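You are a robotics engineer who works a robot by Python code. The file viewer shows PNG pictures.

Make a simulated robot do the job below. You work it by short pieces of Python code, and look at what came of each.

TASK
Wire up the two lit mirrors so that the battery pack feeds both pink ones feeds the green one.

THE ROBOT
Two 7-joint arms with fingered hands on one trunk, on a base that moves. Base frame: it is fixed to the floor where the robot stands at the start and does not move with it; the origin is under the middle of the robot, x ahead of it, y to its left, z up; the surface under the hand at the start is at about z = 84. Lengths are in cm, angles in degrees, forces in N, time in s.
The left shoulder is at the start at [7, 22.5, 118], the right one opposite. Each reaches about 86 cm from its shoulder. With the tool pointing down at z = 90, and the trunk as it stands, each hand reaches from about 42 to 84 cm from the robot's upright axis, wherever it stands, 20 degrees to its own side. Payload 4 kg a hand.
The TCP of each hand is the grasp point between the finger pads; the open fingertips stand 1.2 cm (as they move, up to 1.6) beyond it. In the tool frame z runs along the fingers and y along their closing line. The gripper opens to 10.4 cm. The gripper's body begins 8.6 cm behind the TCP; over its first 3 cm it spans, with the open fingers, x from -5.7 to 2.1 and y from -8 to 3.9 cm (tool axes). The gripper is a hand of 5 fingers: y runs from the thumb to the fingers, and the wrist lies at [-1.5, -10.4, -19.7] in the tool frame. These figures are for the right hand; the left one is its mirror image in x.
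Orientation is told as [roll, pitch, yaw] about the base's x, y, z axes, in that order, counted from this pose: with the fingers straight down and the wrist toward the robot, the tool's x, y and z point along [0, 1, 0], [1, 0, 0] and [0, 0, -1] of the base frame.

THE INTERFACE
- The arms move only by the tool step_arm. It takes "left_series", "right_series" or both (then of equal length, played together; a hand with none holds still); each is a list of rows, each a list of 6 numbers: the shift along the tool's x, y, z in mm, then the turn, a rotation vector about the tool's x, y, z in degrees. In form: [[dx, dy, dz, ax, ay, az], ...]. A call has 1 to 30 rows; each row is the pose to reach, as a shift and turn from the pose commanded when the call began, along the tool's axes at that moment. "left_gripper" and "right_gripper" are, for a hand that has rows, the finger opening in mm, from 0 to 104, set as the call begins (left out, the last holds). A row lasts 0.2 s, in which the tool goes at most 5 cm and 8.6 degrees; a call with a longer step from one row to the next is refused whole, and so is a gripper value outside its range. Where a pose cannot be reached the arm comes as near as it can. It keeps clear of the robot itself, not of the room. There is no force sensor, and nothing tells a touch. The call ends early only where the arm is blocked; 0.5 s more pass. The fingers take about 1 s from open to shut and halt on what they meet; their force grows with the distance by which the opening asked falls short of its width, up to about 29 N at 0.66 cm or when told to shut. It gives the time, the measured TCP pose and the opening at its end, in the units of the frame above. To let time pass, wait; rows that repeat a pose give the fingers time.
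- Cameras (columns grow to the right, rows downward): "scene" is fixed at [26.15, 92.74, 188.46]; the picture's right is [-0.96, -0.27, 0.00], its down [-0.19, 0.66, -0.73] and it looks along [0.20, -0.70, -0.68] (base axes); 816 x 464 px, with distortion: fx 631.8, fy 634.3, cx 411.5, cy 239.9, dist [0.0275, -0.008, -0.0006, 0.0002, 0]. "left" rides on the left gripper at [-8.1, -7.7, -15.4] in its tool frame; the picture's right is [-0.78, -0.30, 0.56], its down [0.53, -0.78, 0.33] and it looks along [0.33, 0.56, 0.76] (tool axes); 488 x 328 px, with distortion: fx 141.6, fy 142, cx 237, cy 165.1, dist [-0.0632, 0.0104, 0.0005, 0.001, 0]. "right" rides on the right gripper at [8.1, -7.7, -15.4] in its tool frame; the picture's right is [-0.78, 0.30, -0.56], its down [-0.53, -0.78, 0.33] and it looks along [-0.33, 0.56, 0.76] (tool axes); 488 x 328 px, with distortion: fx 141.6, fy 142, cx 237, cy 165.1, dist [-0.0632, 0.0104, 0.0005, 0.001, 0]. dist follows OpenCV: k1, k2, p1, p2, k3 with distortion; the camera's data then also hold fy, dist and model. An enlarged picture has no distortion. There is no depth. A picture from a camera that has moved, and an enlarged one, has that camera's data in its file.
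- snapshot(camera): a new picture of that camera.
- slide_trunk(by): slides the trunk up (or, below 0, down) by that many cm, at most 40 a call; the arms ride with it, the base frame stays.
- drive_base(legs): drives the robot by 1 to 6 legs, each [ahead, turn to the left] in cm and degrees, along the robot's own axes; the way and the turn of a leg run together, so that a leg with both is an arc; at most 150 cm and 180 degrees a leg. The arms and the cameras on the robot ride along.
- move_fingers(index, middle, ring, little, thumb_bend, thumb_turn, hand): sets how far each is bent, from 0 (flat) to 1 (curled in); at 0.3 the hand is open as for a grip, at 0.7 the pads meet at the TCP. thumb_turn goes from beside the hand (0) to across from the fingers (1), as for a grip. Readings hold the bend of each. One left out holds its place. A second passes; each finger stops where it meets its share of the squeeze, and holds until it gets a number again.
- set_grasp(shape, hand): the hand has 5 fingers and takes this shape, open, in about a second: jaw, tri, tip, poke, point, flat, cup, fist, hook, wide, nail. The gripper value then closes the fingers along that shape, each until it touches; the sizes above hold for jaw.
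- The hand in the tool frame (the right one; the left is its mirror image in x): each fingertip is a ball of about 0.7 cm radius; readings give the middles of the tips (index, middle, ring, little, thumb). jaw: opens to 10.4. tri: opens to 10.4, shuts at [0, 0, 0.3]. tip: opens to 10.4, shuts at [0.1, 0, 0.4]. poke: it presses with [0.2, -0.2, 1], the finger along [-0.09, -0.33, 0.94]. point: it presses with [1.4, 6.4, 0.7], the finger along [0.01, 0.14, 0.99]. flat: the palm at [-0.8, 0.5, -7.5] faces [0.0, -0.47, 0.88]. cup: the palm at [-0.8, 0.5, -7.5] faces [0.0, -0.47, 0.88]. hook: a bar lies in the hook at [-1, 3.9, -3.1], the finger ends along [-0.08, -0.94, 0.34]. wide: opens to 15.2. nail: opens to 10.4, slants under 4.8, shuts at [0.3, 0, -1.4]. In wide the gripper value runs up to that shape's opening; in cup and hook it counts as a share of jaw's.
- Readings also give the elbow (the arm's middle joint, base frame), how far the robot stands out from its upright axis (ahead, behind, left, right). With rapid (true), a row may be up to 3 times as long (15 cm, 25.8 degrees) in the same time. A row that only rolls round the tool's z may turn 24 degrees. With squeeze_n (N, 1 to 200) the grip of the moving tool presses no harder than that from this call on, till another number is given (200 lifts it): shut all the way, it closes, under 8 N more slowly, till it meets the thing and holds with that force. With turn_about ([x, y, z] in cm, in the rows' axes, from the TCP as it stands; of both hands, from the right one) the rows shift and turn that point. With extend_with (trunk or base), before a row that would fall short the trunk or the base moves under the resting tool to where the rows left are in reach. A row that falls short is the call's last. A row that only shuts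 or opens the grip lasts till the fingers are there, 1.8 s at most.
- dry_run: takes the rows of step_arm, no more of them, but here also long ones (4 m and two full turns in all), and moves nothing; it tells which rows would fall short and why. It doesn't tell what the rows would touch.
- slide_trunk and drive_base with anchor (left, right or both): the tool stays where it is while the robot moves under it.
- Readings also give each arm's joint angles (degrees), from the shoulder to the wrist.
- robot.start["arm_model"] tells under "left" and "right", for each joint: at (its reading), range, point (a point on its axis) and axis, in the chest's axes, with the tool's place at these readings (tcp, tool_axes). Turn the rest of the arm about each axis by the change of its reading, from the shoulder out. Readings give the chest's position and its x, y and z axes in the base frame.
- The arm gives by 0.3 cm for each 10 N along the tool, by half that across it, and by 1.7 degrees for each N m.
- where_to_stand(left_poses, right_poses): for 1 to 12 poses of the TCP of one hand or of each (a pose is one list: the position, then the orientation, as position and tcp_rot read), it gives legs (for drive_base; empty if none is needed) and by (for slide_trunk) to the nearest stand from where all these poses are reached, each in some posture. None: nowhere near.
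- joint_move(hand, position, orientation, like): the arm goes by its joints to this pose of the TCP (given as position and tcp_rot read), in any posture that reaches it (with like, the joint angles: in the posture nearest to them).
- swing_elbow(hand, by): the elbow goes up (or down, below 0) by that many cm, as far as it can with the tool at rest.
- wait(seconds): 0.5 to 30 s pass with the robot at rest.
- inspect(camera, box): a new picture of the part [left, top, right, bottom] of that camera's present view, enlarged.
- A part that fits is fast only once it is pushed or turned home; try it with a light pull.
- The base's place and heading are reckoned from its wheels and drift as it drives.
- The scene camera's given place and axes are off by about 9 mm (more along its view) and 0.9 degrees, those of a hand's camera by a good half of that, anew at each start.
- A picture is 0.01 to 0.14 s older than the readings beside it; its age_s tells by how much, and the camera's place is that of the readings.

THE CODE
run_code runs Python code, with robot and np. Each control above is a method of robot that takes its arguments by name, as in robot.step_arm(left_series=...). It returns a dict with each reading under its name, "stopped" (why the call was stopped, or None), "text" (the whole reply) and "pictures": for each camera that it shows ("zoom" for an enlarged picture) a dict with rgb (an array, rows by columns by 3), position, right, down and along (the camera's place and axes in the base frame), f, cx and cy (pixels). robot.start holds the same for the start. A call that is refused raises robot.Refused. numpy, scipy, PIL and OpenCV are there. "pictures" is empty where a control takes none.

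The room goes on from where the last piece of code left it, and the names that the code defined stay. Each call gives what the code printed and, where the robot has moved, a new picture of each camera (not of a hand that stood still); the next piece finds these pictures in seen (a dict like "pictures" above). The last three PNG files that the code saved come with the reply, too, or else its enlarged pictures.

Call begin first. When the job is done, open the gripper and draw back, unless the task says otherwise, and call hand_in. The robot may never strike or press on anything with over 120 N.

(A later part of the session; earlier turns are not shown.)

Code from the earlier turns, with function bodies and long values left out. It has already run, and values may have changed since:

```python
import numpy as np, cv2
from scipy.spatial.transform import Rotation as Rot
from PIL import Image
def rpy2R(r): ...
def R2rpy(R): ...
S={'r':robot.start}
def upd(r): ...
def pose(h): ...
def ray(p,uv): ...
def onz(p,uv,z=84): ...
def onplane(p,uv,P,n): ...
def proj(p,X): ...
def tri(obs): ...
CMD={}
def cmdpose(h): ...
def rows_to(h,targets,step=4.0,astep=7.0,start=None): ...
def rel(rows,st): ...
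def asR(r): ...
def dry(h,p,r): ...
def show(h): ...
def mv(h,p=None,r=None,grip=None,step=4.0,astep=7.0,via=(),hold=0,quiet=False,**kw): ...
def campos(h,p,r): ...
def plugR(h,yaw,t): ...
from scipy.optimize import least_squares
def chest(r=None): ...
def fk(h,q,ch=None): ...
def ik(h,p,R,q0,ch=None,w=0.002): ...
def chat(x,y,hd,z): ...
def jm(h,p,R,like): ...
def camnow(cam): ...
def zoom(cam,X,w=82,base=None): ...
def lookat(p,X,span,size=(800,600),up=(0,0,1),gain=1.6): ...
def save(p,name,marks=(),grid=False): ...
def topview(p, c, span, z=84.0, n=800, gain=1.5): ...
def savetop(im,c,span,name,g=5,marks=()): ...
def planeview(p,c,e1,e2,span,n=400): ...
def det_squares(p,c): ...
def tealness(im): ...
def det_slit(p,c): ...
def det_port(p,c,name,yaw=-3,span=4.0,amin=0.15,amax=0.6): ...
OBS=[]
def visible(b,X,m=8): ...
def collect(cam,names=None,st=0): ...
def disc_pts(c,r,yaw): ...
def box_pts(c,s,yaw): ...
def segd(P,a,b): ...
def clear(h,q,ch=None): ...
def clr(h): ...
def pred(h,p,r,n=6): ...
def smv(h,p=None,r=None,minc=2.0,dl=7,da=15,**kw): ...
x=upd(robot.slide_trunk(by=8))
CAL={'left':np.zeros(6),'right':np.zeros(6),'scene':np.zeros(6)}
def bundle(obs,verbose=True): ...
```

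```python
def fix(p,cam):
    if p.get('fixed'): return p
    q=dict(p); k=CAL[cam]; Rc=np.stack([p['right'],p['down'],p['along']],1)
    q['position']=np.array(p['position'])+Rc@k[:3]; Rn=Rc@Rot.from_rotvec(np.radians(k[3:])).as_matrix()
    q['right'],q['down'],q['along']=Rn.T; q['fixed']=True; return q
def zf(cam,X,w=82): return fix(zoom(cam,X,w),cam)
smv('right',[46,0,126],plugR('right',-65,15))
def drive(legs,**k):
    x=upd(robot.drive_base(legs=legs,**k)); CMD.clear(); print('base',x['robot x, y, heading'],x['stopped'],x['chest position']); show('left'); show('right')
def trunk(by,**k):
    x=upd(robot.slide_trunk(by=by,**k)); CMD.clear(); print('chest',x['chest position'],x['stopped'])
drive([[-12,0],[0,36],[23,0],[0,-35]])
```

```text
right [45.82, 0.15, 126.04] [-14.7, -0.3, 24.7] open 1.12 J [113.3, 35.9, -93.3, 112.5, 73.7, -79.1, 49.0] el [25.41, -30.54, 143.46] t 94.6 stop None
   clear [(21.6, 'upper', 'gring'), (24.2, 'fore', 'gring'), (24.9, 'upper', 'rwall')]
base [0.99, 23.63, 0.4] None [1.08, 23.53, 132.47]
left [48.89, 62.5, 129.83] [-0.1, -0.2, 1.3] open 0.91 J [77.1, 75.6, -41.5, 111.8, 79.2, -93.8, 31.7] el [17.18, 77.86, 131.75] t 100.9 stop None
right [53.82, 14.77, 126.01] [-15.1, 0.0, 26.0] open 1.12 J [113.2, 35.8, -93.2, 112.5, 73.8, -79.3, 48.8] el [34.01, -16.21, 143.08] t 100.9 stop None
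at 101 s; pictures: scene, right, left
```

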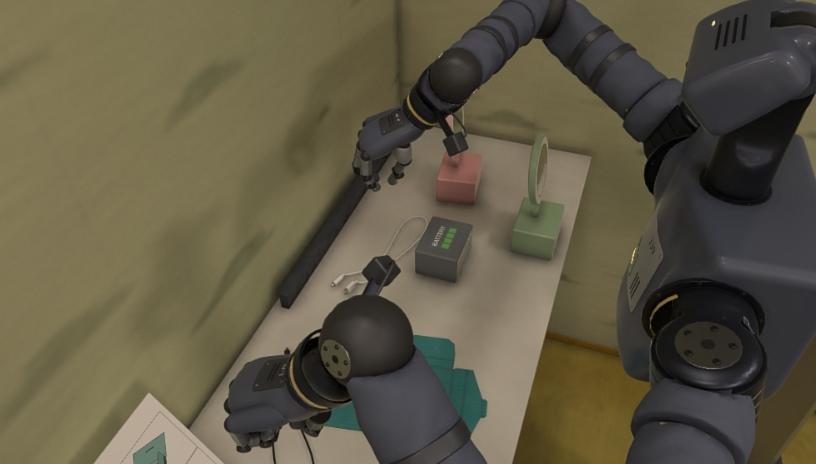

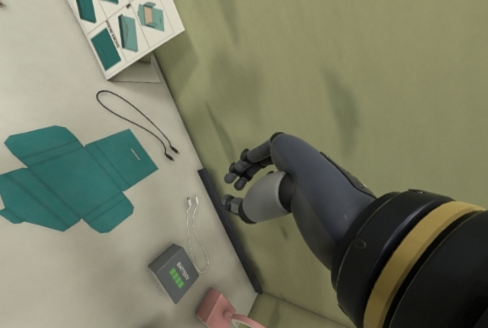

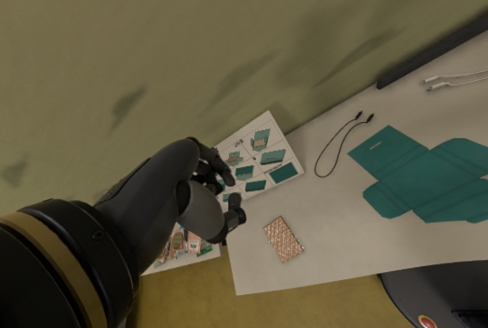

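```python
trunk(-12)
smv('right',[62,20,96],plugR('right',-65,20))
mv('left',[50,46,106],[0,-5,-40])
collect('right',st=1); collect('left',st=1)
zr=zf('right',[70,24,84.6]); zl=zf('left',[70,24,84.6])
savetop(topview(zr,(70,24),12,z=84.8),(70,24),12,'a',g=1); savetop(topview(zl,(70,24),12,z=84.8),(70,24),12,'b',g=1)
save(lookat(zr,[70,24,84.6],12),'c')
```

```text
chest [1.06, 23.69, 120.47] None
right [62.2, 19.79, 96.07] [-19.7, 0.0, 25.2] open 1.12 J [96.1, 20.0, -106.2, 93.9, 52.1, -67.3, 55.3] el [39.81, -8.01, 122.82] t 105.7 stop None
   clear [(8.4, 'upper', 'gring'), (11.4, 'fore', 'gring'), (13.6, 'knuck', 'bwall')]
left [49.93, 45.99, 105.75] [0.2, -5.0, -40.0] open 0.91 J [61.5, 65.9, -47.4, 120.7, 81.1, -68.1, 9.9] el [21.07, 75.63, 114.1] t 107.5 stop None
right [('slit', [59.0, 29.4, 84.1])]
left [('G0', [48.4, -10.1, 90.8]), ('G1', [48.2, -11.9, 90.8]), ('G2', [48.1, -13.8, 90.8]), ('G3', [48.0, -15.6, 90.8]), ('slit', [59.6, 28.4, 84.1])]
at 107 s; pictures: scene, right, left, a.png, b.png, c.png
```

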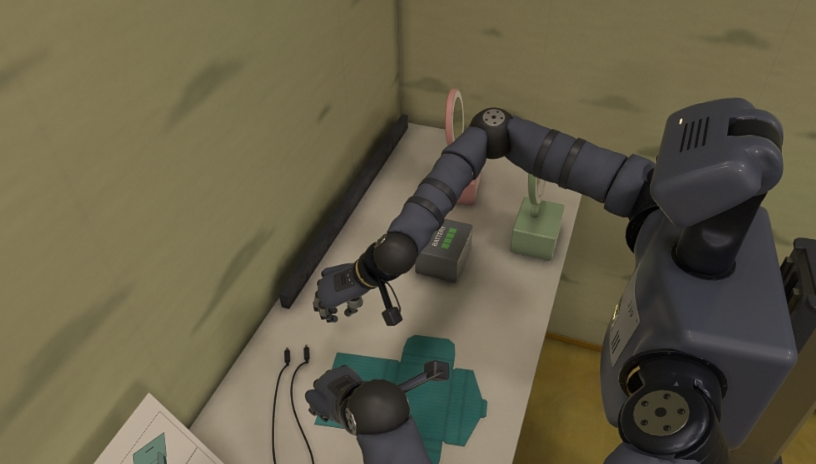

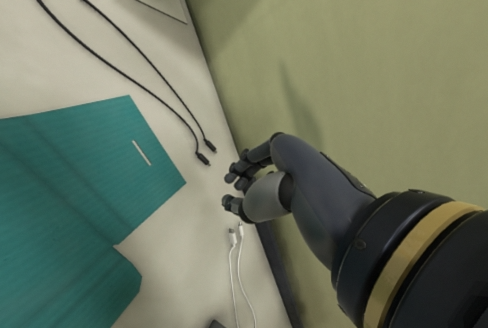

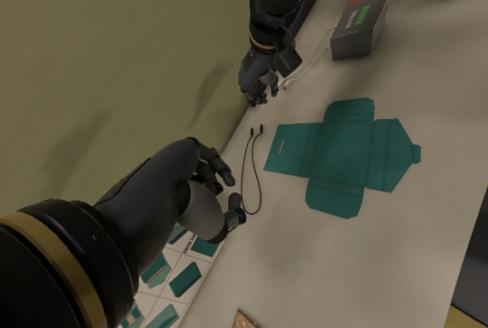

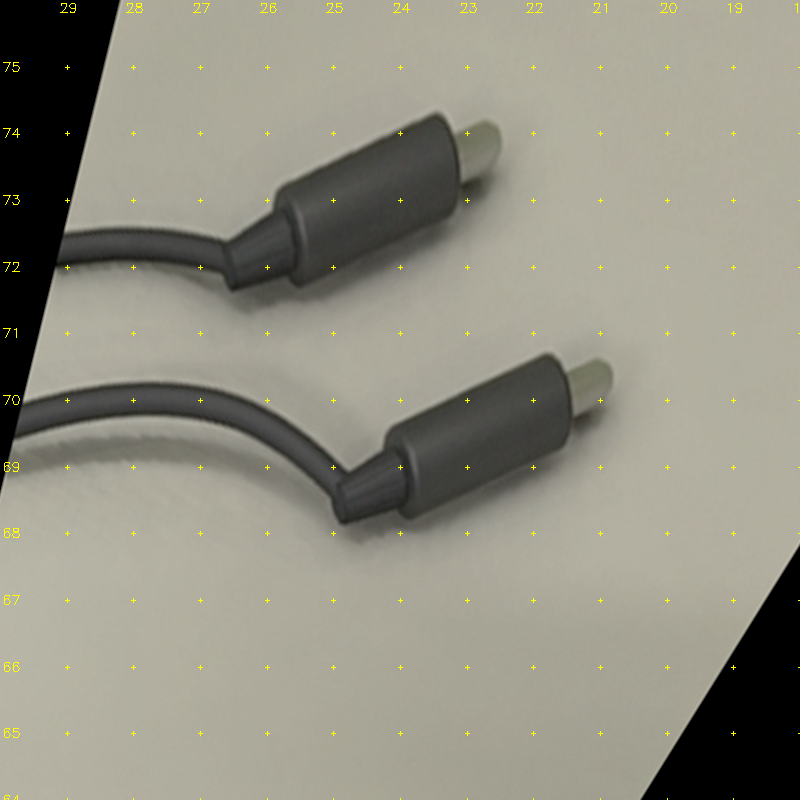

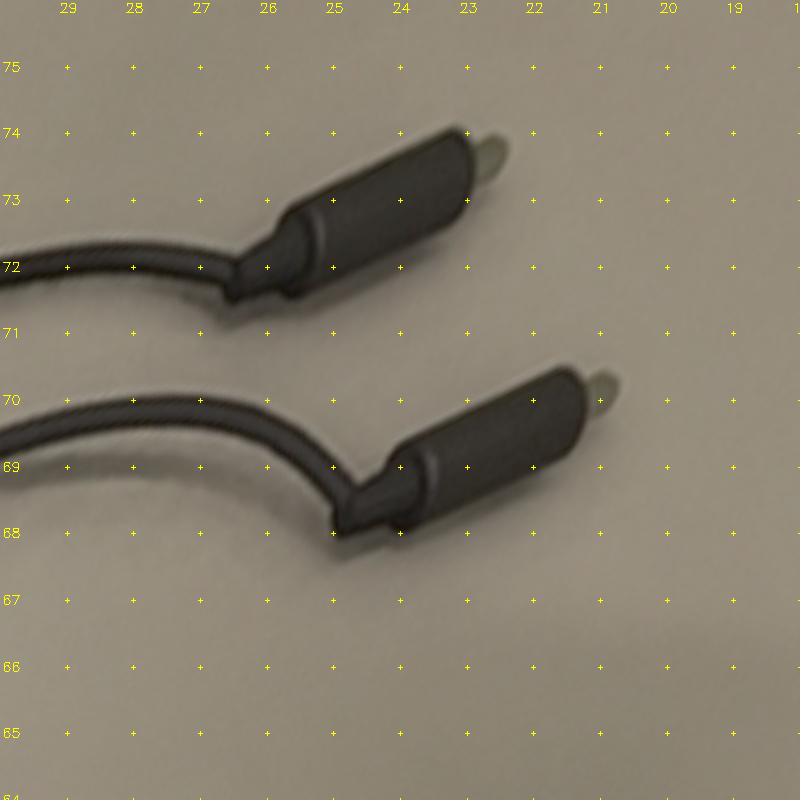

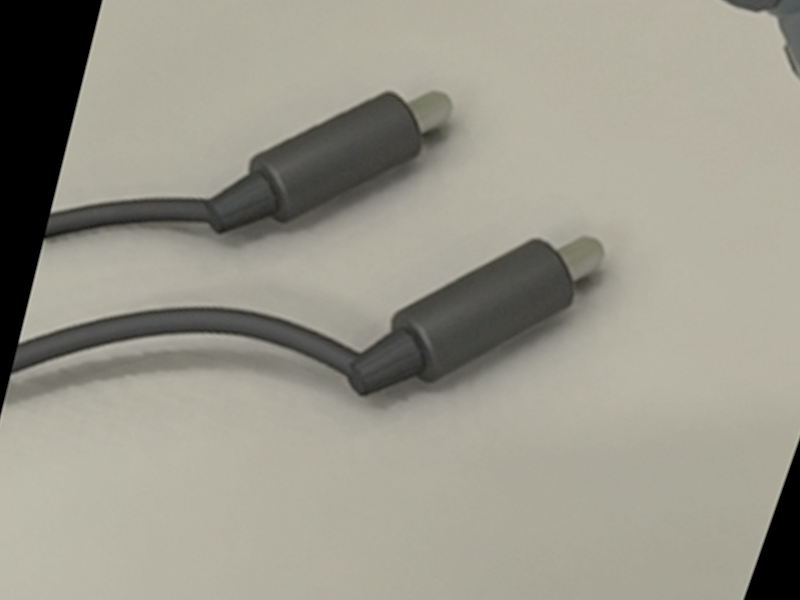

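```python
x=upd(robot.set_grasp(shape='tip',hand='right'))
x=mv('right',grip=24,hold=4)
print(x['right_fingertips'])
def tips(h):
    p,R=pose(h); return p+np.array(S['r'][h+'_fingertips'])@R.T
def pinch_off(h):
    f=np.array(S['r'][h+'_fingertips']); return (f[0]+f[4])/2
Rg=plugR('right',-64,22); dg=np.array([np.cos(np.radians(-64)),np.sin(np.radians(-64)),0])
G=np.array([69.42,22.85,84.85])-0.3*dg
smv('right',G+[0,0,3.5]-Rg@np.array([0,0,0.37]),Rg)
print(tips('right'))
mv('left',[56,42,98],[0,-10,-50])
zr=zf('right',G+[0,0,2]); zl=zf('left',G+[0,0,5],w=100)
save(lookat(zr,G+[0,0,2],12),'a',marks=tips('right')); save(lookat(zl,G+[0,0,5],20),'b',marks=tips('right'))
zs=zoom('scene',G+[0,0,4],w=136); save(lookat(zs,G+[0,0,4],25),'c')
```

```text
right [62.15, 19.78, 96.13] [-19.6, 0.0, 25.2] open 2.23 J [96.0, 20.0, -106.2, 93.9, 52.1, -67.3, 55.3] el [39.81, -8.01, 122.82] t 110.7 stop None
[[0.0, 1.91, 0.34], [-0.93, -0.33, -4.69], [-2.53, -0.7, -5.49], [-3.59, -0.84, -6.2], [-0.03, -2.05, 0.32]]
right [68.97, 23.17, 88.65] [-22.1, 0.2, 26.0] open 2.23 J [86.7, 6.9, -109.3, 67.4, 49.9, -56.6, 48.1] el [40.93, -0.31, 117.78] t 112.8 stop None
   clear [(6.4, 'thumb', 'table'), (7.0, 'knuck', 'bwall'), (8.8, 'knuck', 'table')]
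[[70.74 23.89 88.33]
 [68.29 23.84 93.35]
 [68.48 22.62 94.69]
 [68.67 21.92 95.75]
 [67.19 22.14 88.37]]
left [55.87, 42.23, 97.73] [0.2, -10.0, -50.2] open 0.91 J [53.6, 55.8, -52.1, 107.1, 79.7, -55.0, -9.2] el [24.58, 72.84, 109.59] t 114.0 stop None
at 114 s; pictures: scene, right, left, a.png, b.png, c.png
```

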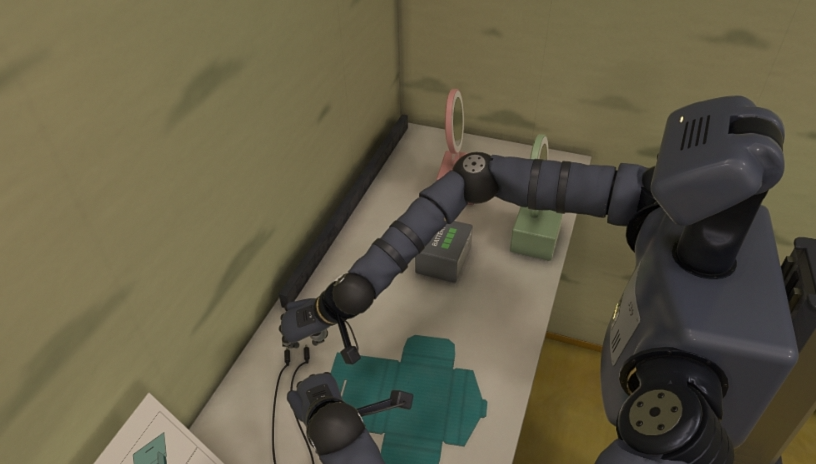

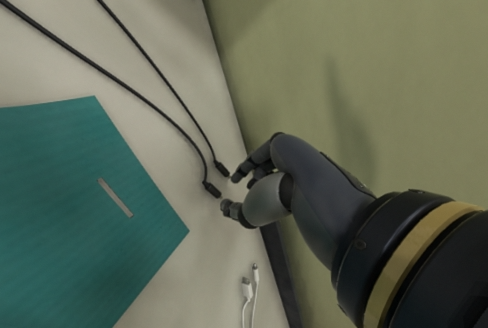

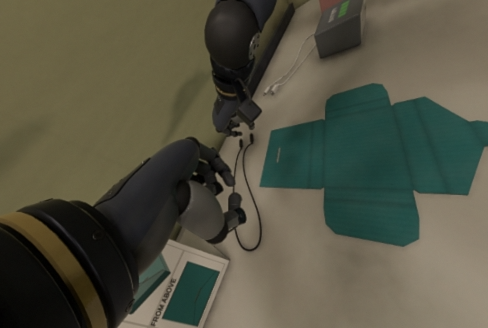

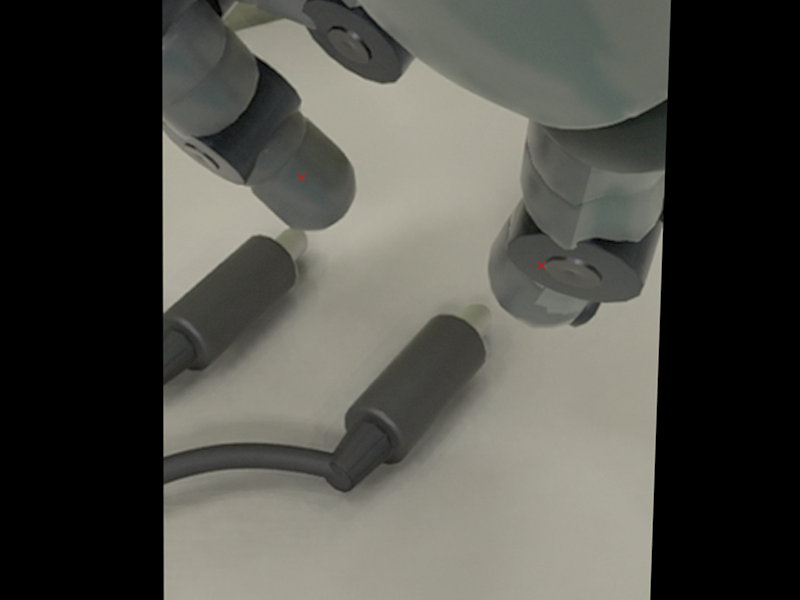

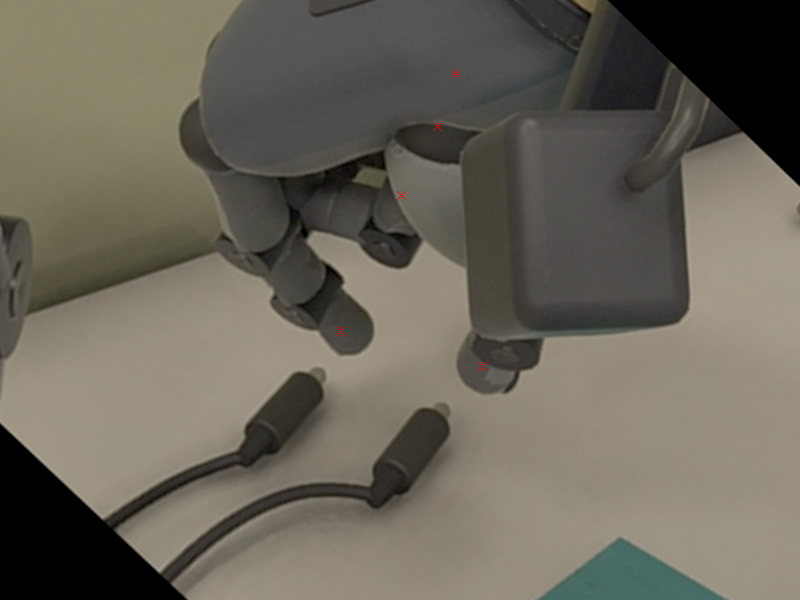

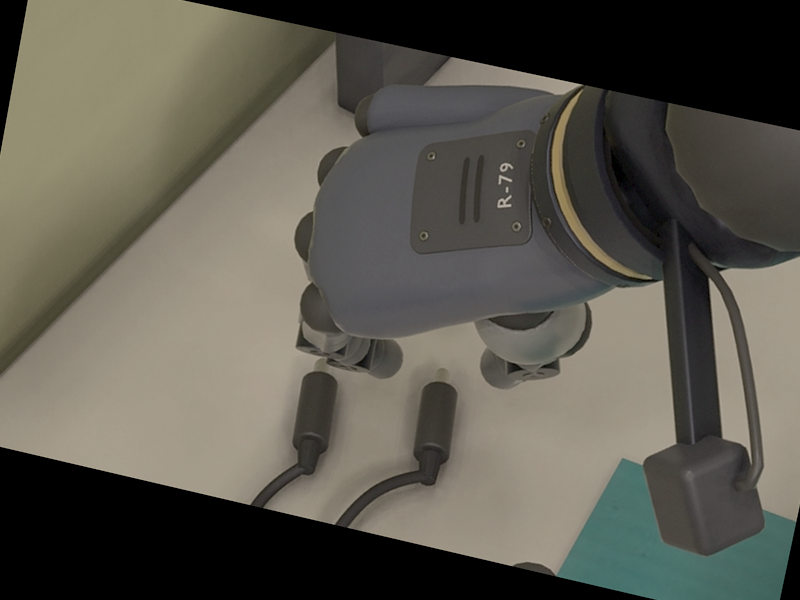

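```python
def circ(c,n,r,k=40):
    n=np.array(n,float); n/=np.linalg.norm(n); a=np.cross(n,[0.01,0.02,1]); a/=np.linalg.norm(a); b=np.cross(n,a)
    t=np.linspace(0,2*np.pi,k); return np.array(c)+r*(np.cos(t)[:,None]*a+np.sin(t)[:,None]*b)
def cyl(p,a,b,r):
    a=np.array(a,float);b=np.array(b,float); d=(b-a)/np.linalg.norm(b-a); n=np.cross(d,(a+b)/2-p['position']); n/=np.linalg.norm(n)
    return [circ(a,d,r),circ(b,d,r),np.array([a+r*n,b+r*n]),np.array([a-r*n,b-r*n])]
BL,BR,ML,MR=2.5,0.55,0.9,0.275
def plugwire(p,c,d):  # c: body centre
    c=np.array(c);d=np.array(d)
    return cyl(p,c-d*BL/2,c+d*BL/2,BR)+cyl(p,c+d*BL/2,c+d*(BL/2+ML),MR)
def ball(p,c,r): return [circ(c,np.array(c)-p['position'],r)]
def draw(p,name,lines=(),col=(255,255,0),marks=(),lines2=()):
    im=np.ascontiguousarray(p['rgb']).copy()
    for LL,cc in ((lines,col),(lines2,(0,255,255))):
      for L in LL: cv2.polylines(im,[np.round(proj(p,L)*16).astype(np.int32)],False,cc,1,cv2.LINE_AA,4)
    for X in marks: cv2.circle(im,tuple(np.round(proj(p,X)[0]*16).astype(int).tolist()),40,(255,255,255),1,cv2.LINE_AA,4)
    Image.fromarray(im).save(name+'.png')
Pc=np.array([69.42,22.85,84.8]); T=tips('right')
for z,n in ((zr,'a'),(zl,'b')):
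    v=lookat(z,G+[0,0,2],10); draw(v,n,plugwire(v,Pc,dg)+ball(v,T[0],.7)+ball(v,T[4],.7))
```

```text
at 114 s; pictures: a.png, b.png
```

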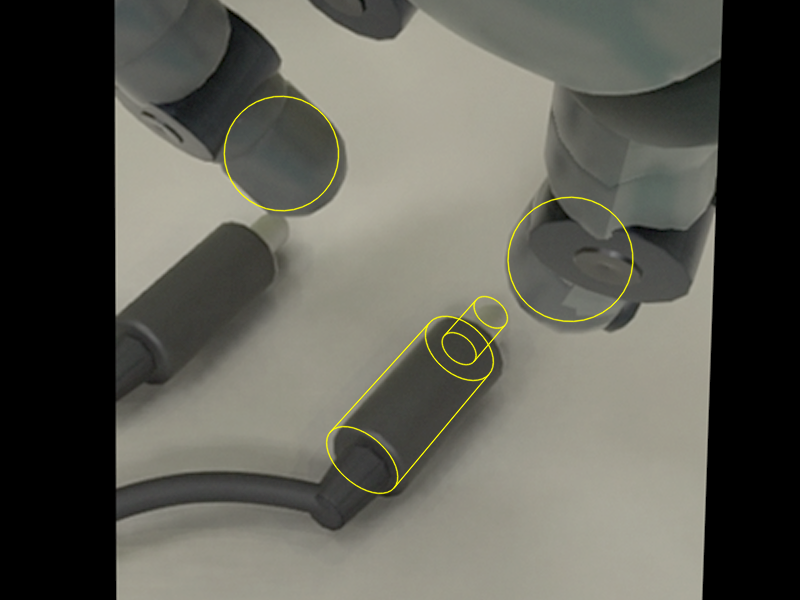

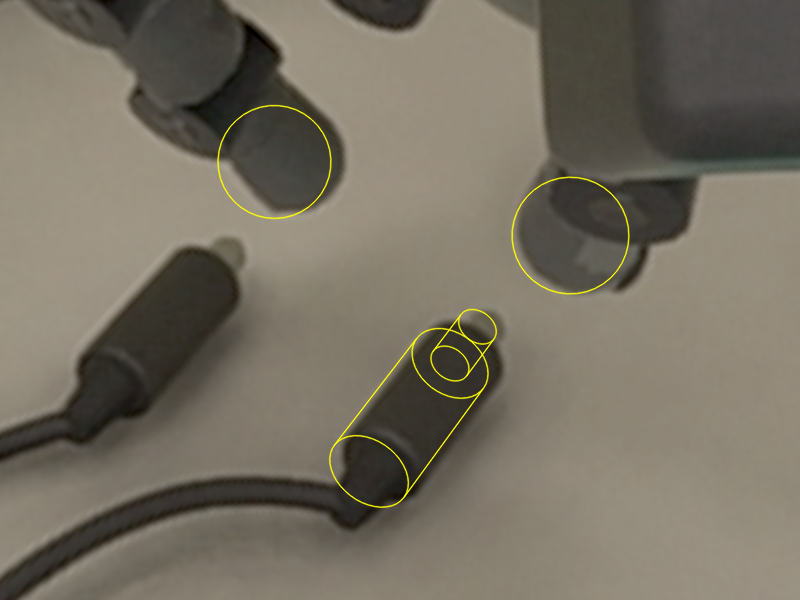

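```python
def nudge(h,dp=(0,0,0),dR=None,about=None,**kw):
    p,R=cmdpose(h); pm,Rm=pose(h); dp=np.array(dp,float)
    if dR is not None:
        c=(pm if about is None else np.array(about))-pm+p; p=c+dR@(p-c); R=dR@R
    return mv(h,p+dp,R,**kw)
mv('right',grip=19,hold=3)
T=tips('right'); mid=(T[0]+T[4])/2
nudge('right',G+[0,0,0.8]-mid,step=1.0); print(tips('right')[[0,4]])
for i in range(4):
    nudge('right',[0,0,-0.2],quiet=True); print(cmdpose('right')[0],pose('right')[0],tips('right')[[0,4]].ravel(),S['r']['right_opening'])
def look2(X,span=8,f=None,cams=('right','left')):
    V={}
    for cam,n in zip(cams,'abc'):
        z=zf(cam,X,w=136 if cam=='scene' else 82); v=lookat(z,X,span); V[cam]=v; draw(v,n,f(v) if f else ())
    return V
V=look2(G,8)
```

```text
right [69.09, 23.14, 88.73] [-22.0, 0.1, 26.0] open 1.93 J [86.7, 6.9, -109.3, 67.4, 49.9, -56.5, 48.1] el [40.93, -0.31, 117.78] t 115.0 stop None
right [69.42, 23.21, 85.79] [-22.0, 0.2, 26.0] open 1.84 J [83.3, 5.3, -109.7, 63.3, 47.7, -54.3, 48.3] el [40.81, 0.23, 115.7] t 116.0 stop None
[[70.9  23.81 85.4 ]
 [67.9  22.36 85.54]]
[69.43 23.38 85.74] [69.35 23.22 85.68] [70.83 23.82 85.29 67.83 22.37 85.43] 1.84
[69.43 23.38 85.54] [69.53 23.31 85.48] [71.01 23.91 85.09 68.01 22.46 85.23] 1.84
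[69.43 23.38 85.34] [69.48 23.25 85.3 ] [70.96 23.85 84.91 67.96 22.4  85.05] 1.84
[69.43 23.38 85.14] [69.45 23.29 85.32] [71.02 23.93 84.9  67.97 22.4  85.1 ] 1.83
at 119 s; pictures: scene, right, a.png, b.png
```

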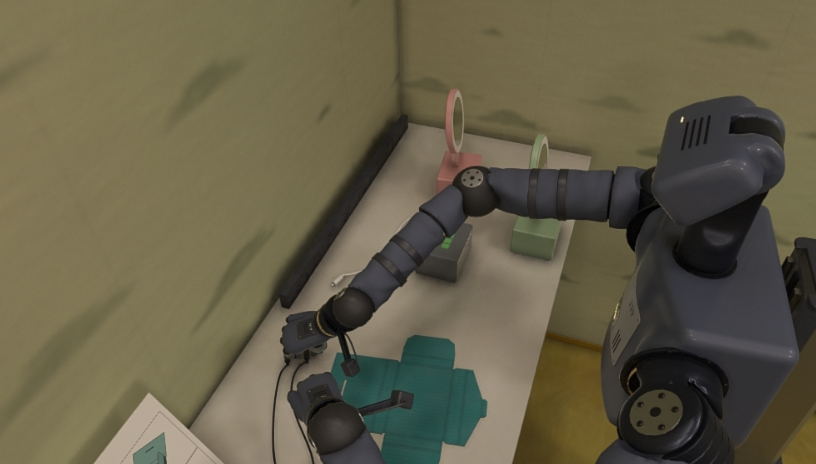

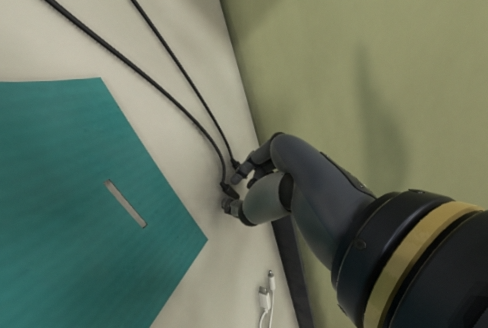

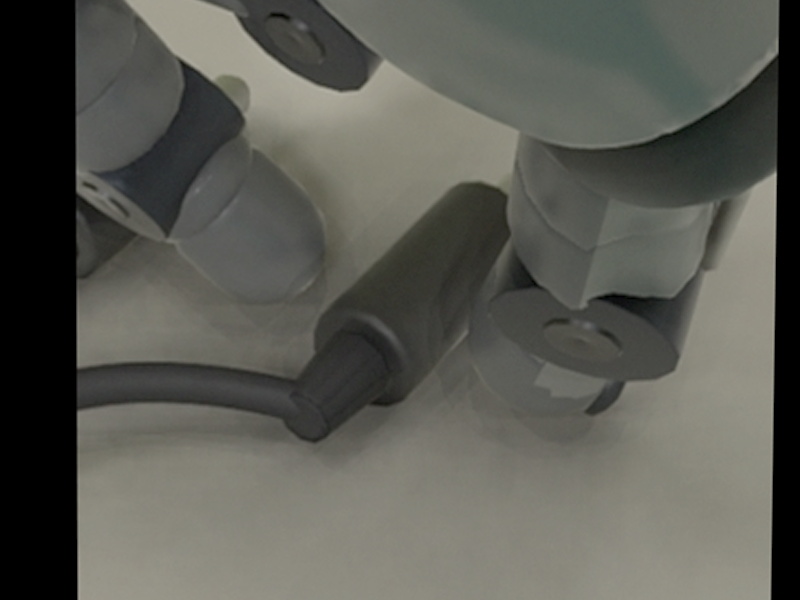

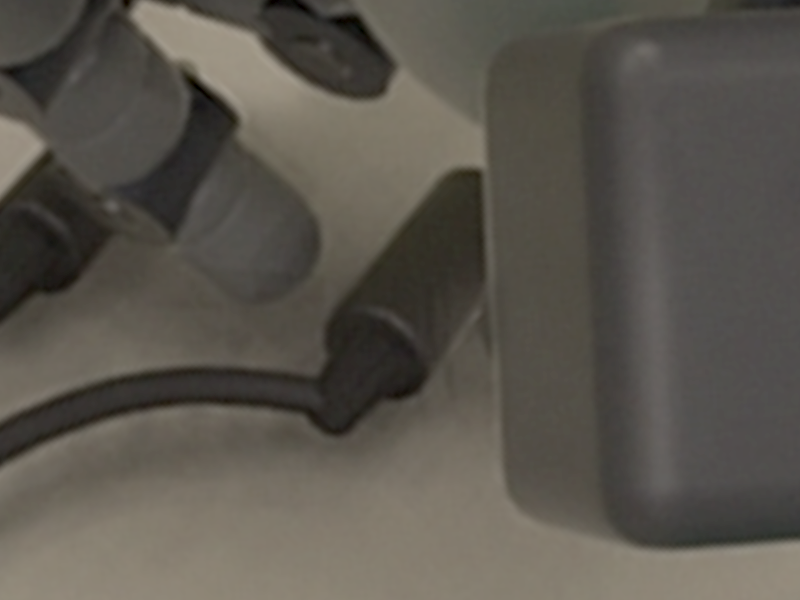

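```python
nudge('right',[-0.1,-0.05,0.15],quiet=True)
x=mv('right',grip=0,hold=3,squeeze_n=15); print(x['right_fingertips'],x['right_bend'])
x=nudge('right',[0,0,2.4],step=0.6); print(x['right_fingertips'])
mv('left',[58,36,98],[0,-10,-30])
T=tips('right'); mid=(T[0]+T[4])/2
V=look2(mid,8,lambda v:plugwire(v,mid+0.3*dg-[0,0,.15],dg))
```

```text
right [69.29, 23.25, 85.17] [-21.8, 0.2, 26.0] open 0.65 J [82.7, 5.3, -109.8, 63.3, 47.0, -54.0, 48.7] el [40.96, 0.51, 115.55] t 120.9 stop None
[[0.08, 0.91, 0.35], [-0.91, -0.24, -5.07], [-2.52, -0.63, -5.87], [-3.54, -0.85, -6.55], [-0.01, -1.05, 0.33]] [0.67, 0.95, 0.98, 0.99, 0.67, 1.0]
right [69.28, 23.26, 87.83] [-21.8, 0.2, 26.0] open 0.43 J [84.9, 6.6, -108.3, 66.1, 48.4, -56.3, 47.7] el [40.97, -0.52, 116.87] t 122.2 stop None
[[0.18, 0.47, 0.32], [-0.76, -0.36, -5.53], [-2.51, -0.6, -6.34], [-3.6, -0.67, -6.76], [-0.02, -0.68, 0.25]]
left [57.71, 35.87, 97.79] [-0.1, -9.7, -29.9] open 0.91 J [58.3, 44.4, -57.4, 111.5, 50.0, -64.4, 29.9] el [29.0, 68.32, 107.1] t 123.5 stop None
at 123 s; pictures: scene, right, left, a.png, b.png
```

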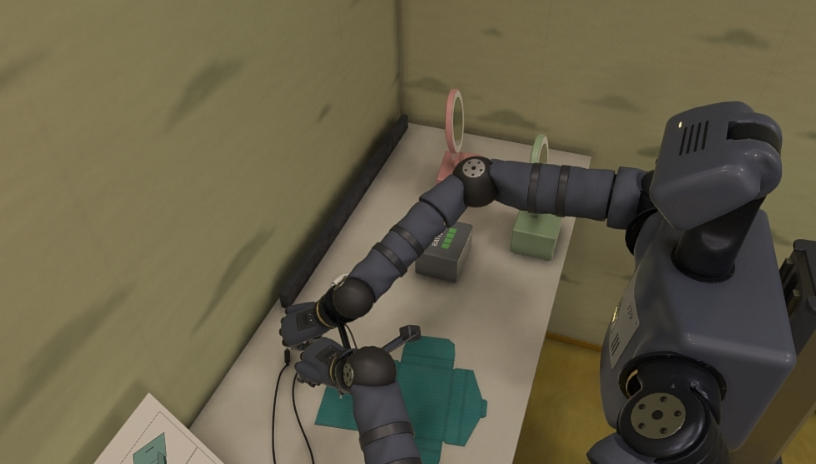

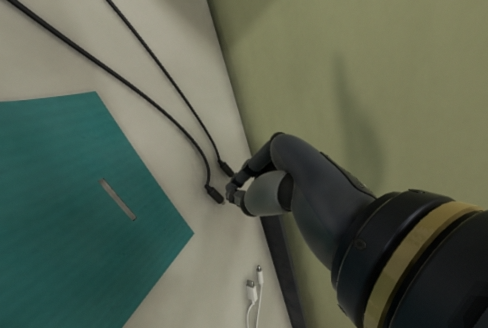

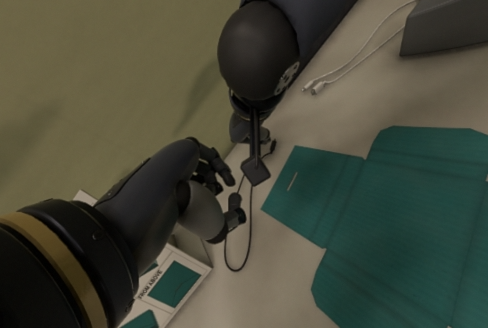

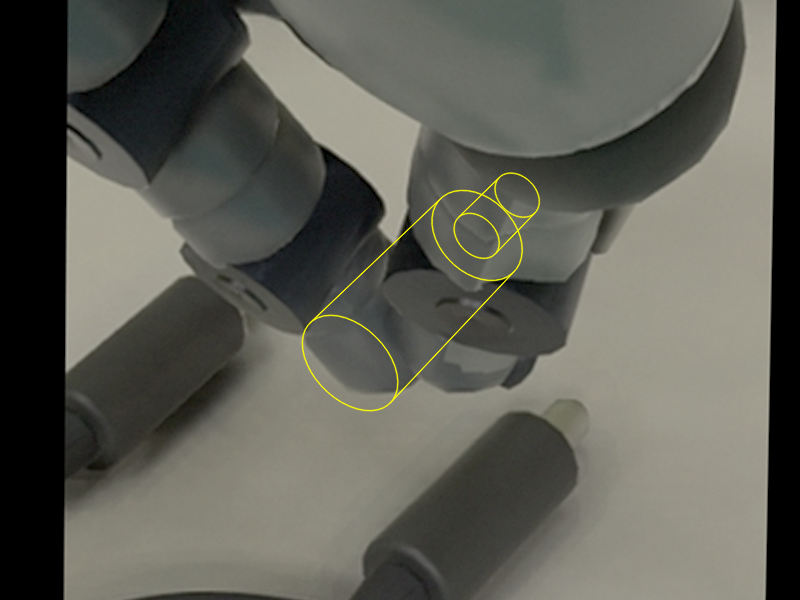

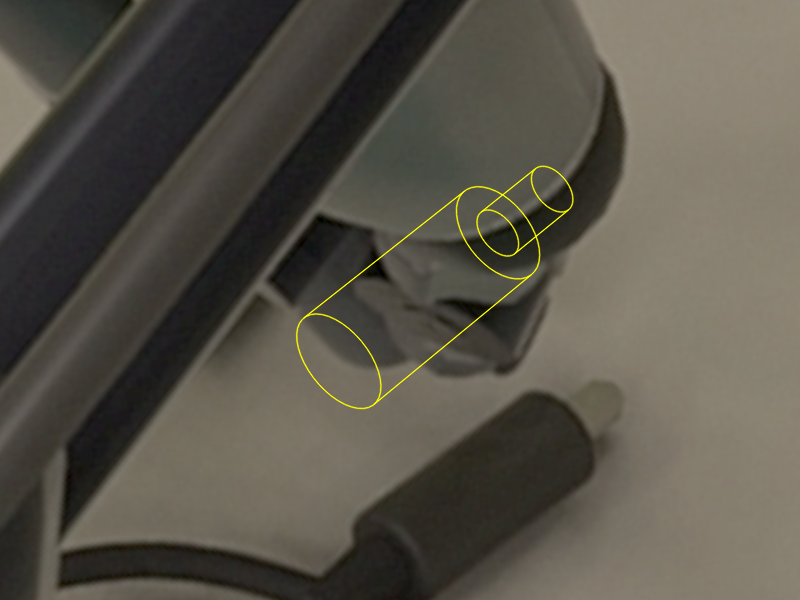

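```python
mv('left',[52,46,100],[0,-15,-55])
x=upd(robot.set_grasp(shape='nail',hand='right'))
x=mv('right',grip=22,hold=4,squeeze_n=200); print(x['right_fingertips'],x['right_bend'])
zr=zf('right',[69.4,23,85.5]); zl=zf('left',[69.4,23,86])
savetop(topview(zr,(70,24),12,z=84.75),(70,24),12,'a',g=1)
T=tips('right'); mid=(T[0]+T[4])/2; print(T)
v=lookat(zf('right',mid),mid,8); draw(v,'b',ball(v,T[0],.7)+ball(v,T[4],.7))
v=lookat(zl,mid,12); draw(v,'c',ball(v,T[0],.7)+ball(v,T[4],.7))
```

```text
left [52.36, 45.77, 99.8] [0.2, -15.3, -54.8] open 0.91 J [50.9, 67.5, -48.9, 111.7, 96.2, -49.3, -22.7] el [19.53, 76.26, 111.6] t 124.8 stop None
right [69.28, 23.26, 87.79] [-21.9, 0.0, 26.1] open 2.23 J [86.7, 6.5, -109.8, 66.7, 50.1, -56.0, 48.2] el [40.83, -0.2, 116.92] t 128.2 stop None
[[0.22, 1.81, -1.36], [-0.87, -0.25, -4.66], [-2.52, -0.7, -5.47], [-3.58, -0.83, -6.22], [0.22, -1.91, -1.53]] [0.72, 0.93, 0.95, 0.96, 0.5, 1.0]
[[70.59 24.7  88.97]
 [68.65 23.99 92.44]
 [68.78 22.68 93.81]
 [68.98 22.   94.9 ]
 [67.22 23.12 89.13]]
at 128 s; pictures: scene, right, left, a.png, b.png, c.png
```

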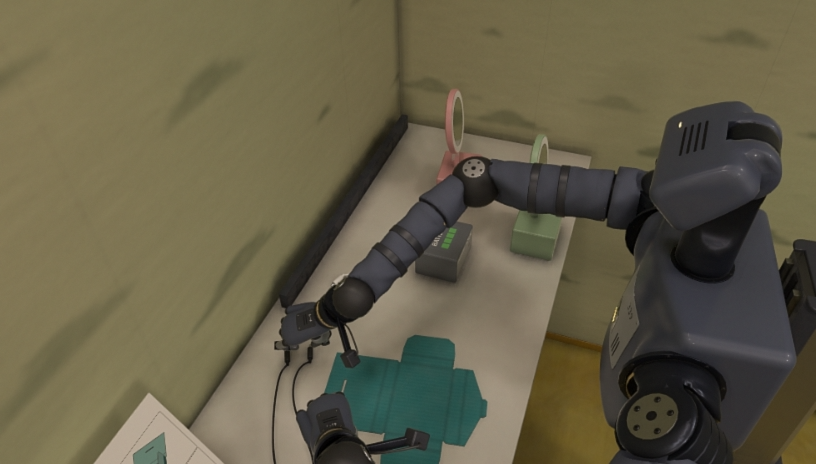

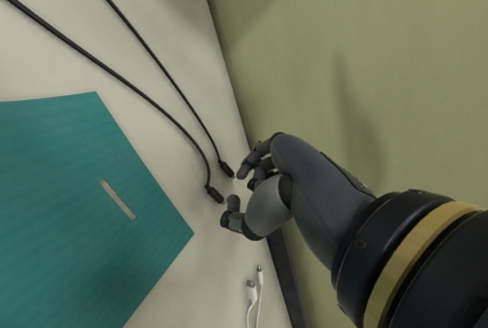

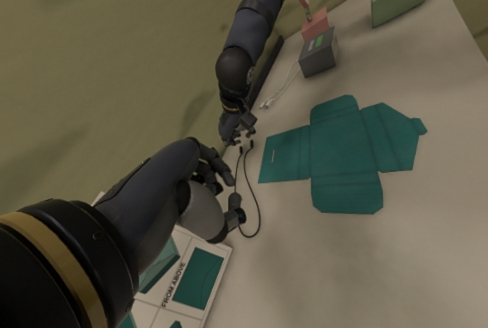

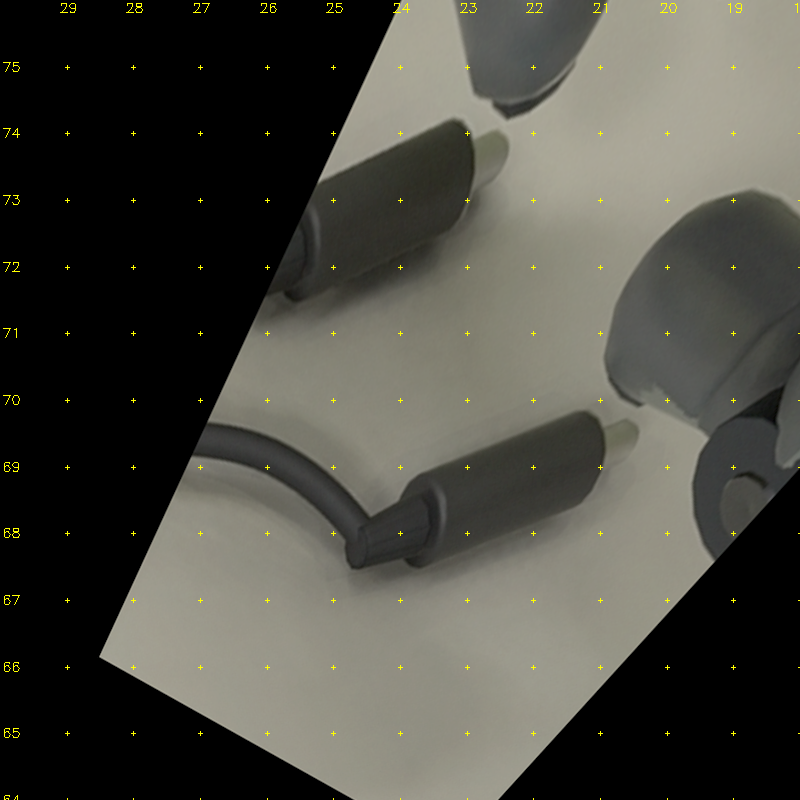

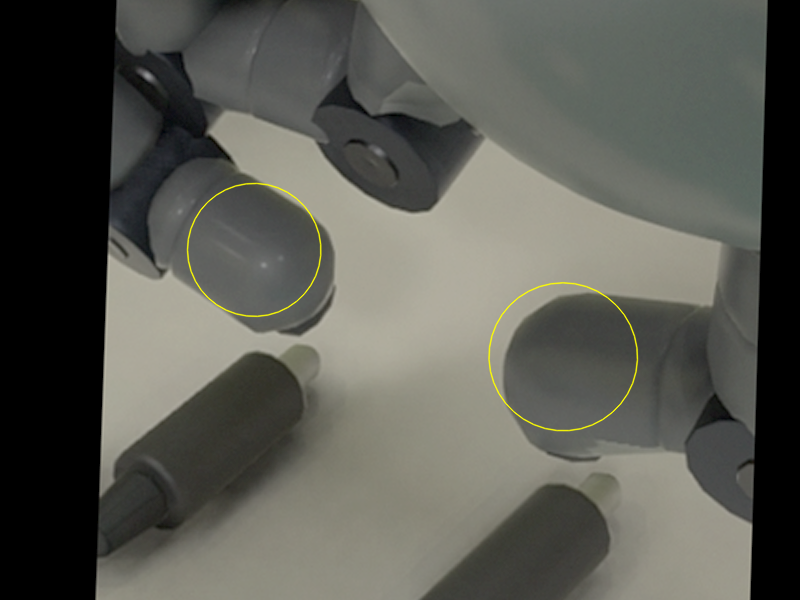

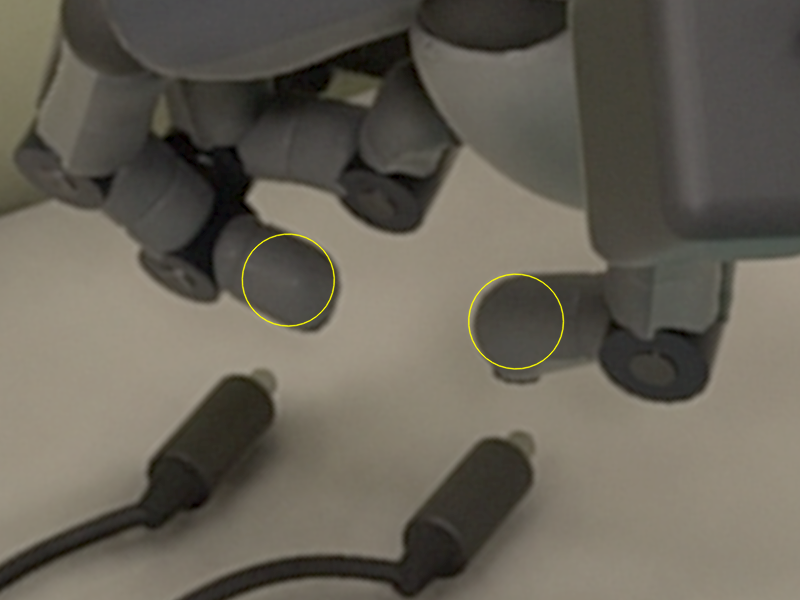

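```python
def dirv(yaw,pitch=0): 
    a,b=np.radians([yaw,pitch]); return np.array([np.cos(a)*np.cos(b),np.sin(a)*np.cos(b),np.sin(b)])
def pmid(h):
    T=tips(h); return (T[0]+T[4])/2
def goto_pinch(h,X,R,**kw):
    # put the middle between index and thumb tips at X, correcting by the readings
    pm,Rm=pose(h); pc,Rc=cmdpose(h)
    tgt=np.array(X)-R@pinch_off(h)
    return mv(h,tgt+(pc-pm),R,**kw)
mv('right',grip=19,hold=2)
Pc=np.array([68.7,22.45,84.75]); dg=dirv(-67); Rg=plugR('right',-67,40); G=Pc-0.35*dg
print(pred('right',G-Rg@pinch_off('right'),Rg))
goto_pinch('right',G+[0,0,2.2],Rg,step=2); print(tips('right'),clr('right'))
V=look2(G+[0,0,1],9,lambda v:plugwire(v,Pc,dg))
```

```text
right [69.28, 23.26, 87.79] [-21.9, 0.0, 26.1] open 2.0 J [86.7, 6.5, -109.8, 66.7, 50.1, -56.0, 48.2] el [40.83, -0.2, 116.92] t 129.1 stop None
((0.8, 'thumb', 'table'), array([  82.,   -3., -119.,   60.,   39.,  -66.,   54.]), np.float64(0.0), array([ 40.45,   4.8 , 114.34]))
right [69.05, 21.54, 85.89] [-40.0, -0.1, 22.9] open 2.01 J [84.7, -1.2, -117.1, 63.0, 40.2, -67.9, 52.8] el [40.83, 3.83, 115.43] t 130.2 stop None
[[70.18 23.21 86.77]
 [67.69 23.59 90.1 ]
 [67.77 22.74 91.74]
 [67.79 22.37 92.95]
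 [66.95 21.98 86.88]] [(3.1, 'thumb', 'table'), (4.8, 'knuck', 'table'), (6.5, 'wrist', 'table')]
at 130 s; pictures: scene, right, a.png, b.png
```

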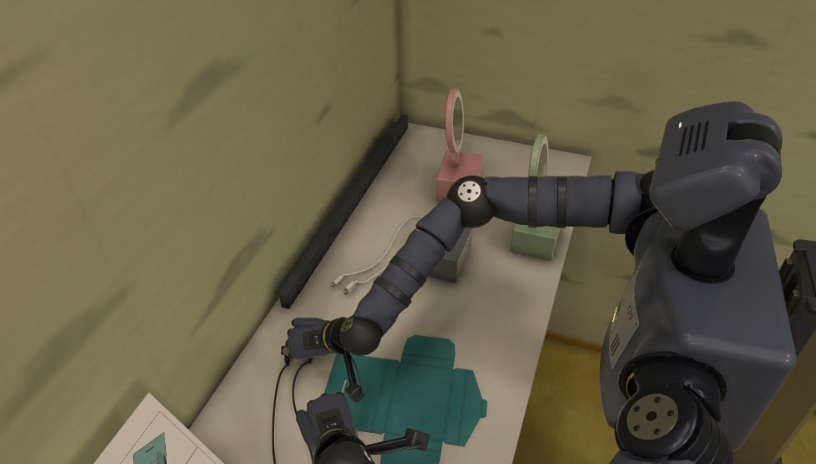

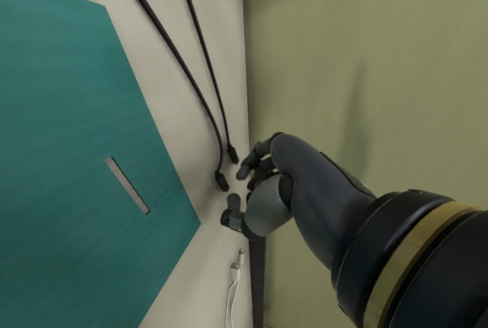

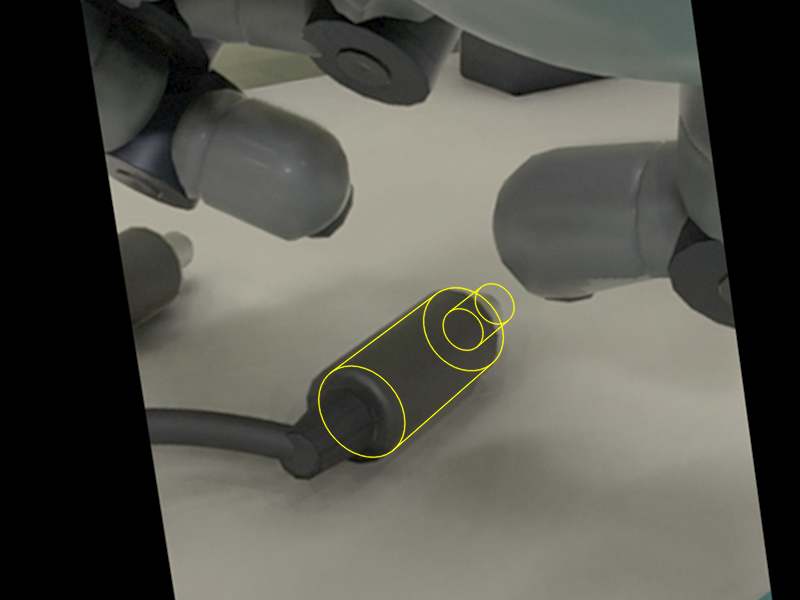

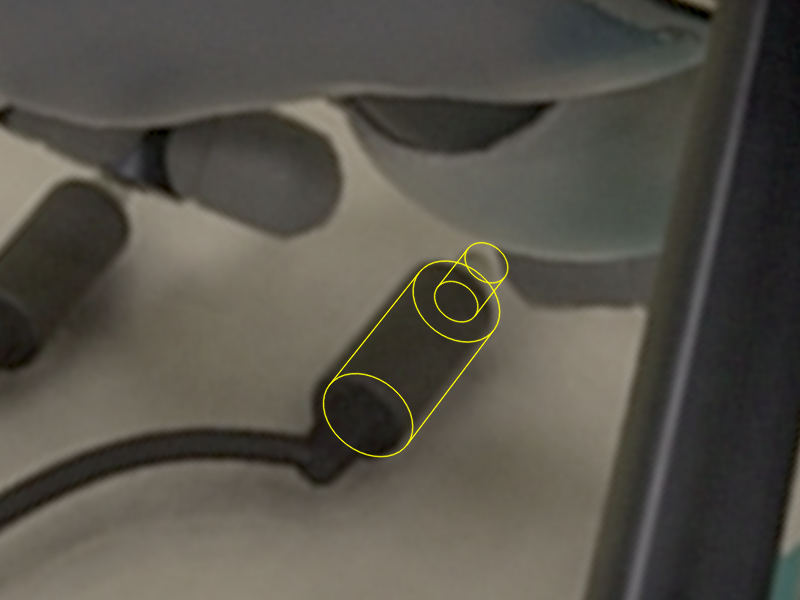

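```python
G=G+np.array([0.03,0.1,0])
goto_pinch('right',[G[0],G[1],85.5],Rg,step=0.7)
def descend(h,n=8,dz=0.15,lim=0.17):
    off=None
    for i in range(n):
        if i: nudge(h,[0,0,-dz],quiet=True)
        d=pose(h)[0][2]-cmdpose(h)[0][2]; off=d if off is None else off
        print(round(cmdpose(h)[0][2],2),pose(h)[0],tips(h)[[0,4]].ravel(),round(d-off,2))
        if d-off>lim: break
descend('right')
V=look2(G+[0,0,.5],7,cams=('right',))
```

```text
right [68.98, 21.85, 84.77] [-40.0, 0.0, 22.9] open 2.01 J [82.1, -1.7, -115.6, 61.0, 38.0, -67.8, 52.1] el [40.84, 4.35, 114.3] t 131.0 stop None
84.55 [68.98 21.85 84.77] [70.11 23.52 85.65 66.88 22.29 85.76] 0.0
84.4 [68.94 21.88 84.55] [70.07 23.55 85.43 66.84 22.32 85.54] -0.07
84.25 [68.99 22.01 84.41] [70.12 23.68 85.29 66.89 22.45 85.4 ] -0.06
84.1 [69.03 22.   84.12] [70.16 23.67 85.   66.93 22.44 85.11] -0.2
83.95 [68.98 22.05 84.02] [70.11 23.72 84.9  66.88 22.49 85.01] -0.15
83.8 [68.91 22.05 83.86] [70.04 23.72 84.74 66.81 22.49 84.85] -0.16
83.65 [68.92 22.04 83.83] [70.05 23.71 84.71 66.84 22.4  84.88] -0.04
83.5 [68.93 22.09 83.86] [70.06 23.76 84.74 66.85 22.45 84.91] 0.14
at 135 s; pictures: scene, right, a.png
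```

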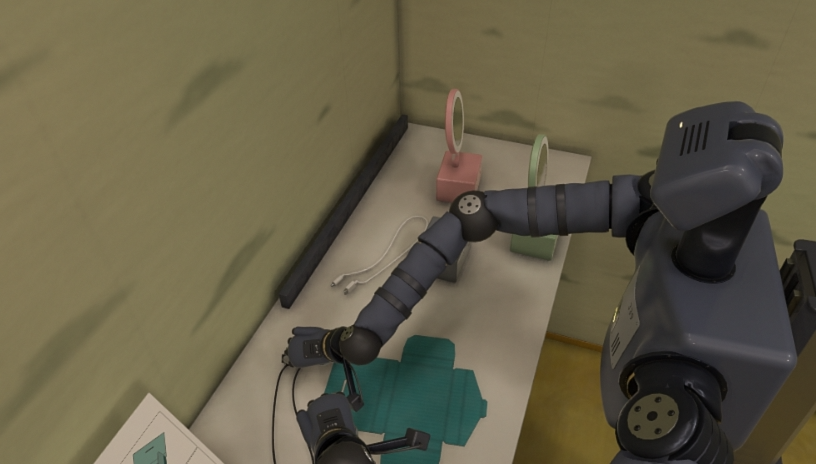

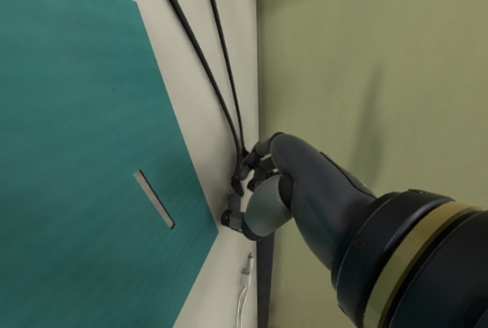

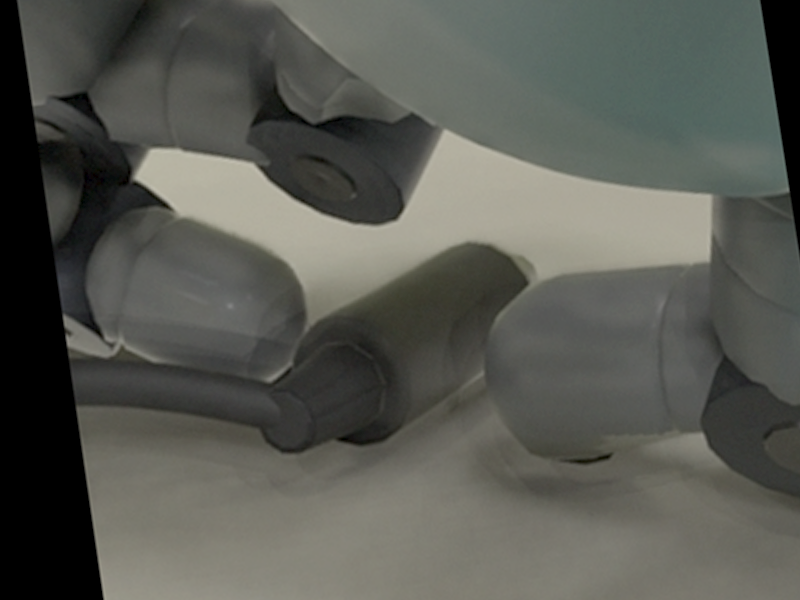

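```python
T=tips('right'); ax=np.cross(T[4]-T[0],[0,0,-1.]); ax/=np.linalg.norm(ax)
nudge('right',[0.08,-0.15,0.15],dR=Rot.from_rotvec(ax*np.radians(2.5)).as_matrix(),about=T[0]); print(tips('right')[[0,4]])
x=mv('right',grip=0,hold=4,squeeze_n=6); print(x['right_fingertips'],x['right_bend'])
v=lookat(zf('right',pmid('right')),pmid('right'),7); draw(v,'c')
x=nudge('right',[0,0,2.4],step=0.6); print(x['right_fingertips'])
mid=pmid('right')
V=look2(mid,7)
```

```text
right [68.93, 22.1, 83.87] [-40.2, -2.3, 23.0] open 1.84 J [78.9, -1.1, -112.7, 60.6, 31.9, -68.4, 53.2] el [40.31, 3.85, 112.66] t 135.1 stop None
[[70.09 23.72 84.79]
 [66.95 22.55 84.79]]
right [69.08, 22.06, 83.84] [-40.3, -2.4, 23.0] open 0.88 J [78.9, -1.1, -112.7, 60.5, 31.8, -68.4, 53.3] el [40.31, 3.85, 112.66] t 136.6 stop None
[[0.24, 0.99, -1.38], [-0.88, -0.42, -5.44], [-2.46, -0.67, -6.22], [-3.64, -0.77, -6.7], [0.22, -1.22, -1.63]] [0.74, 0.98, 0.99, 1.0, 0.5, 1.0]
right [69.36, 21.89, 85.99] [-40.2, -2.2, 22.8] open 0.71 J [81.1, 0.3, -111.2, 63.4, 33.0, -70.3, 51.8] el [40.61, 3.3, 113.59] t 137.8 stop None
[[0.35, 1.02, -1.27], [-0.91, -0.32, -5.37], [-2.48, -0.6, -6.18], [-3.57, -0.72, -6.74], [0.35, -1.2, -1.49]]
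at 138 s; pictures: scene, right, c.png, a.png, b.png
```

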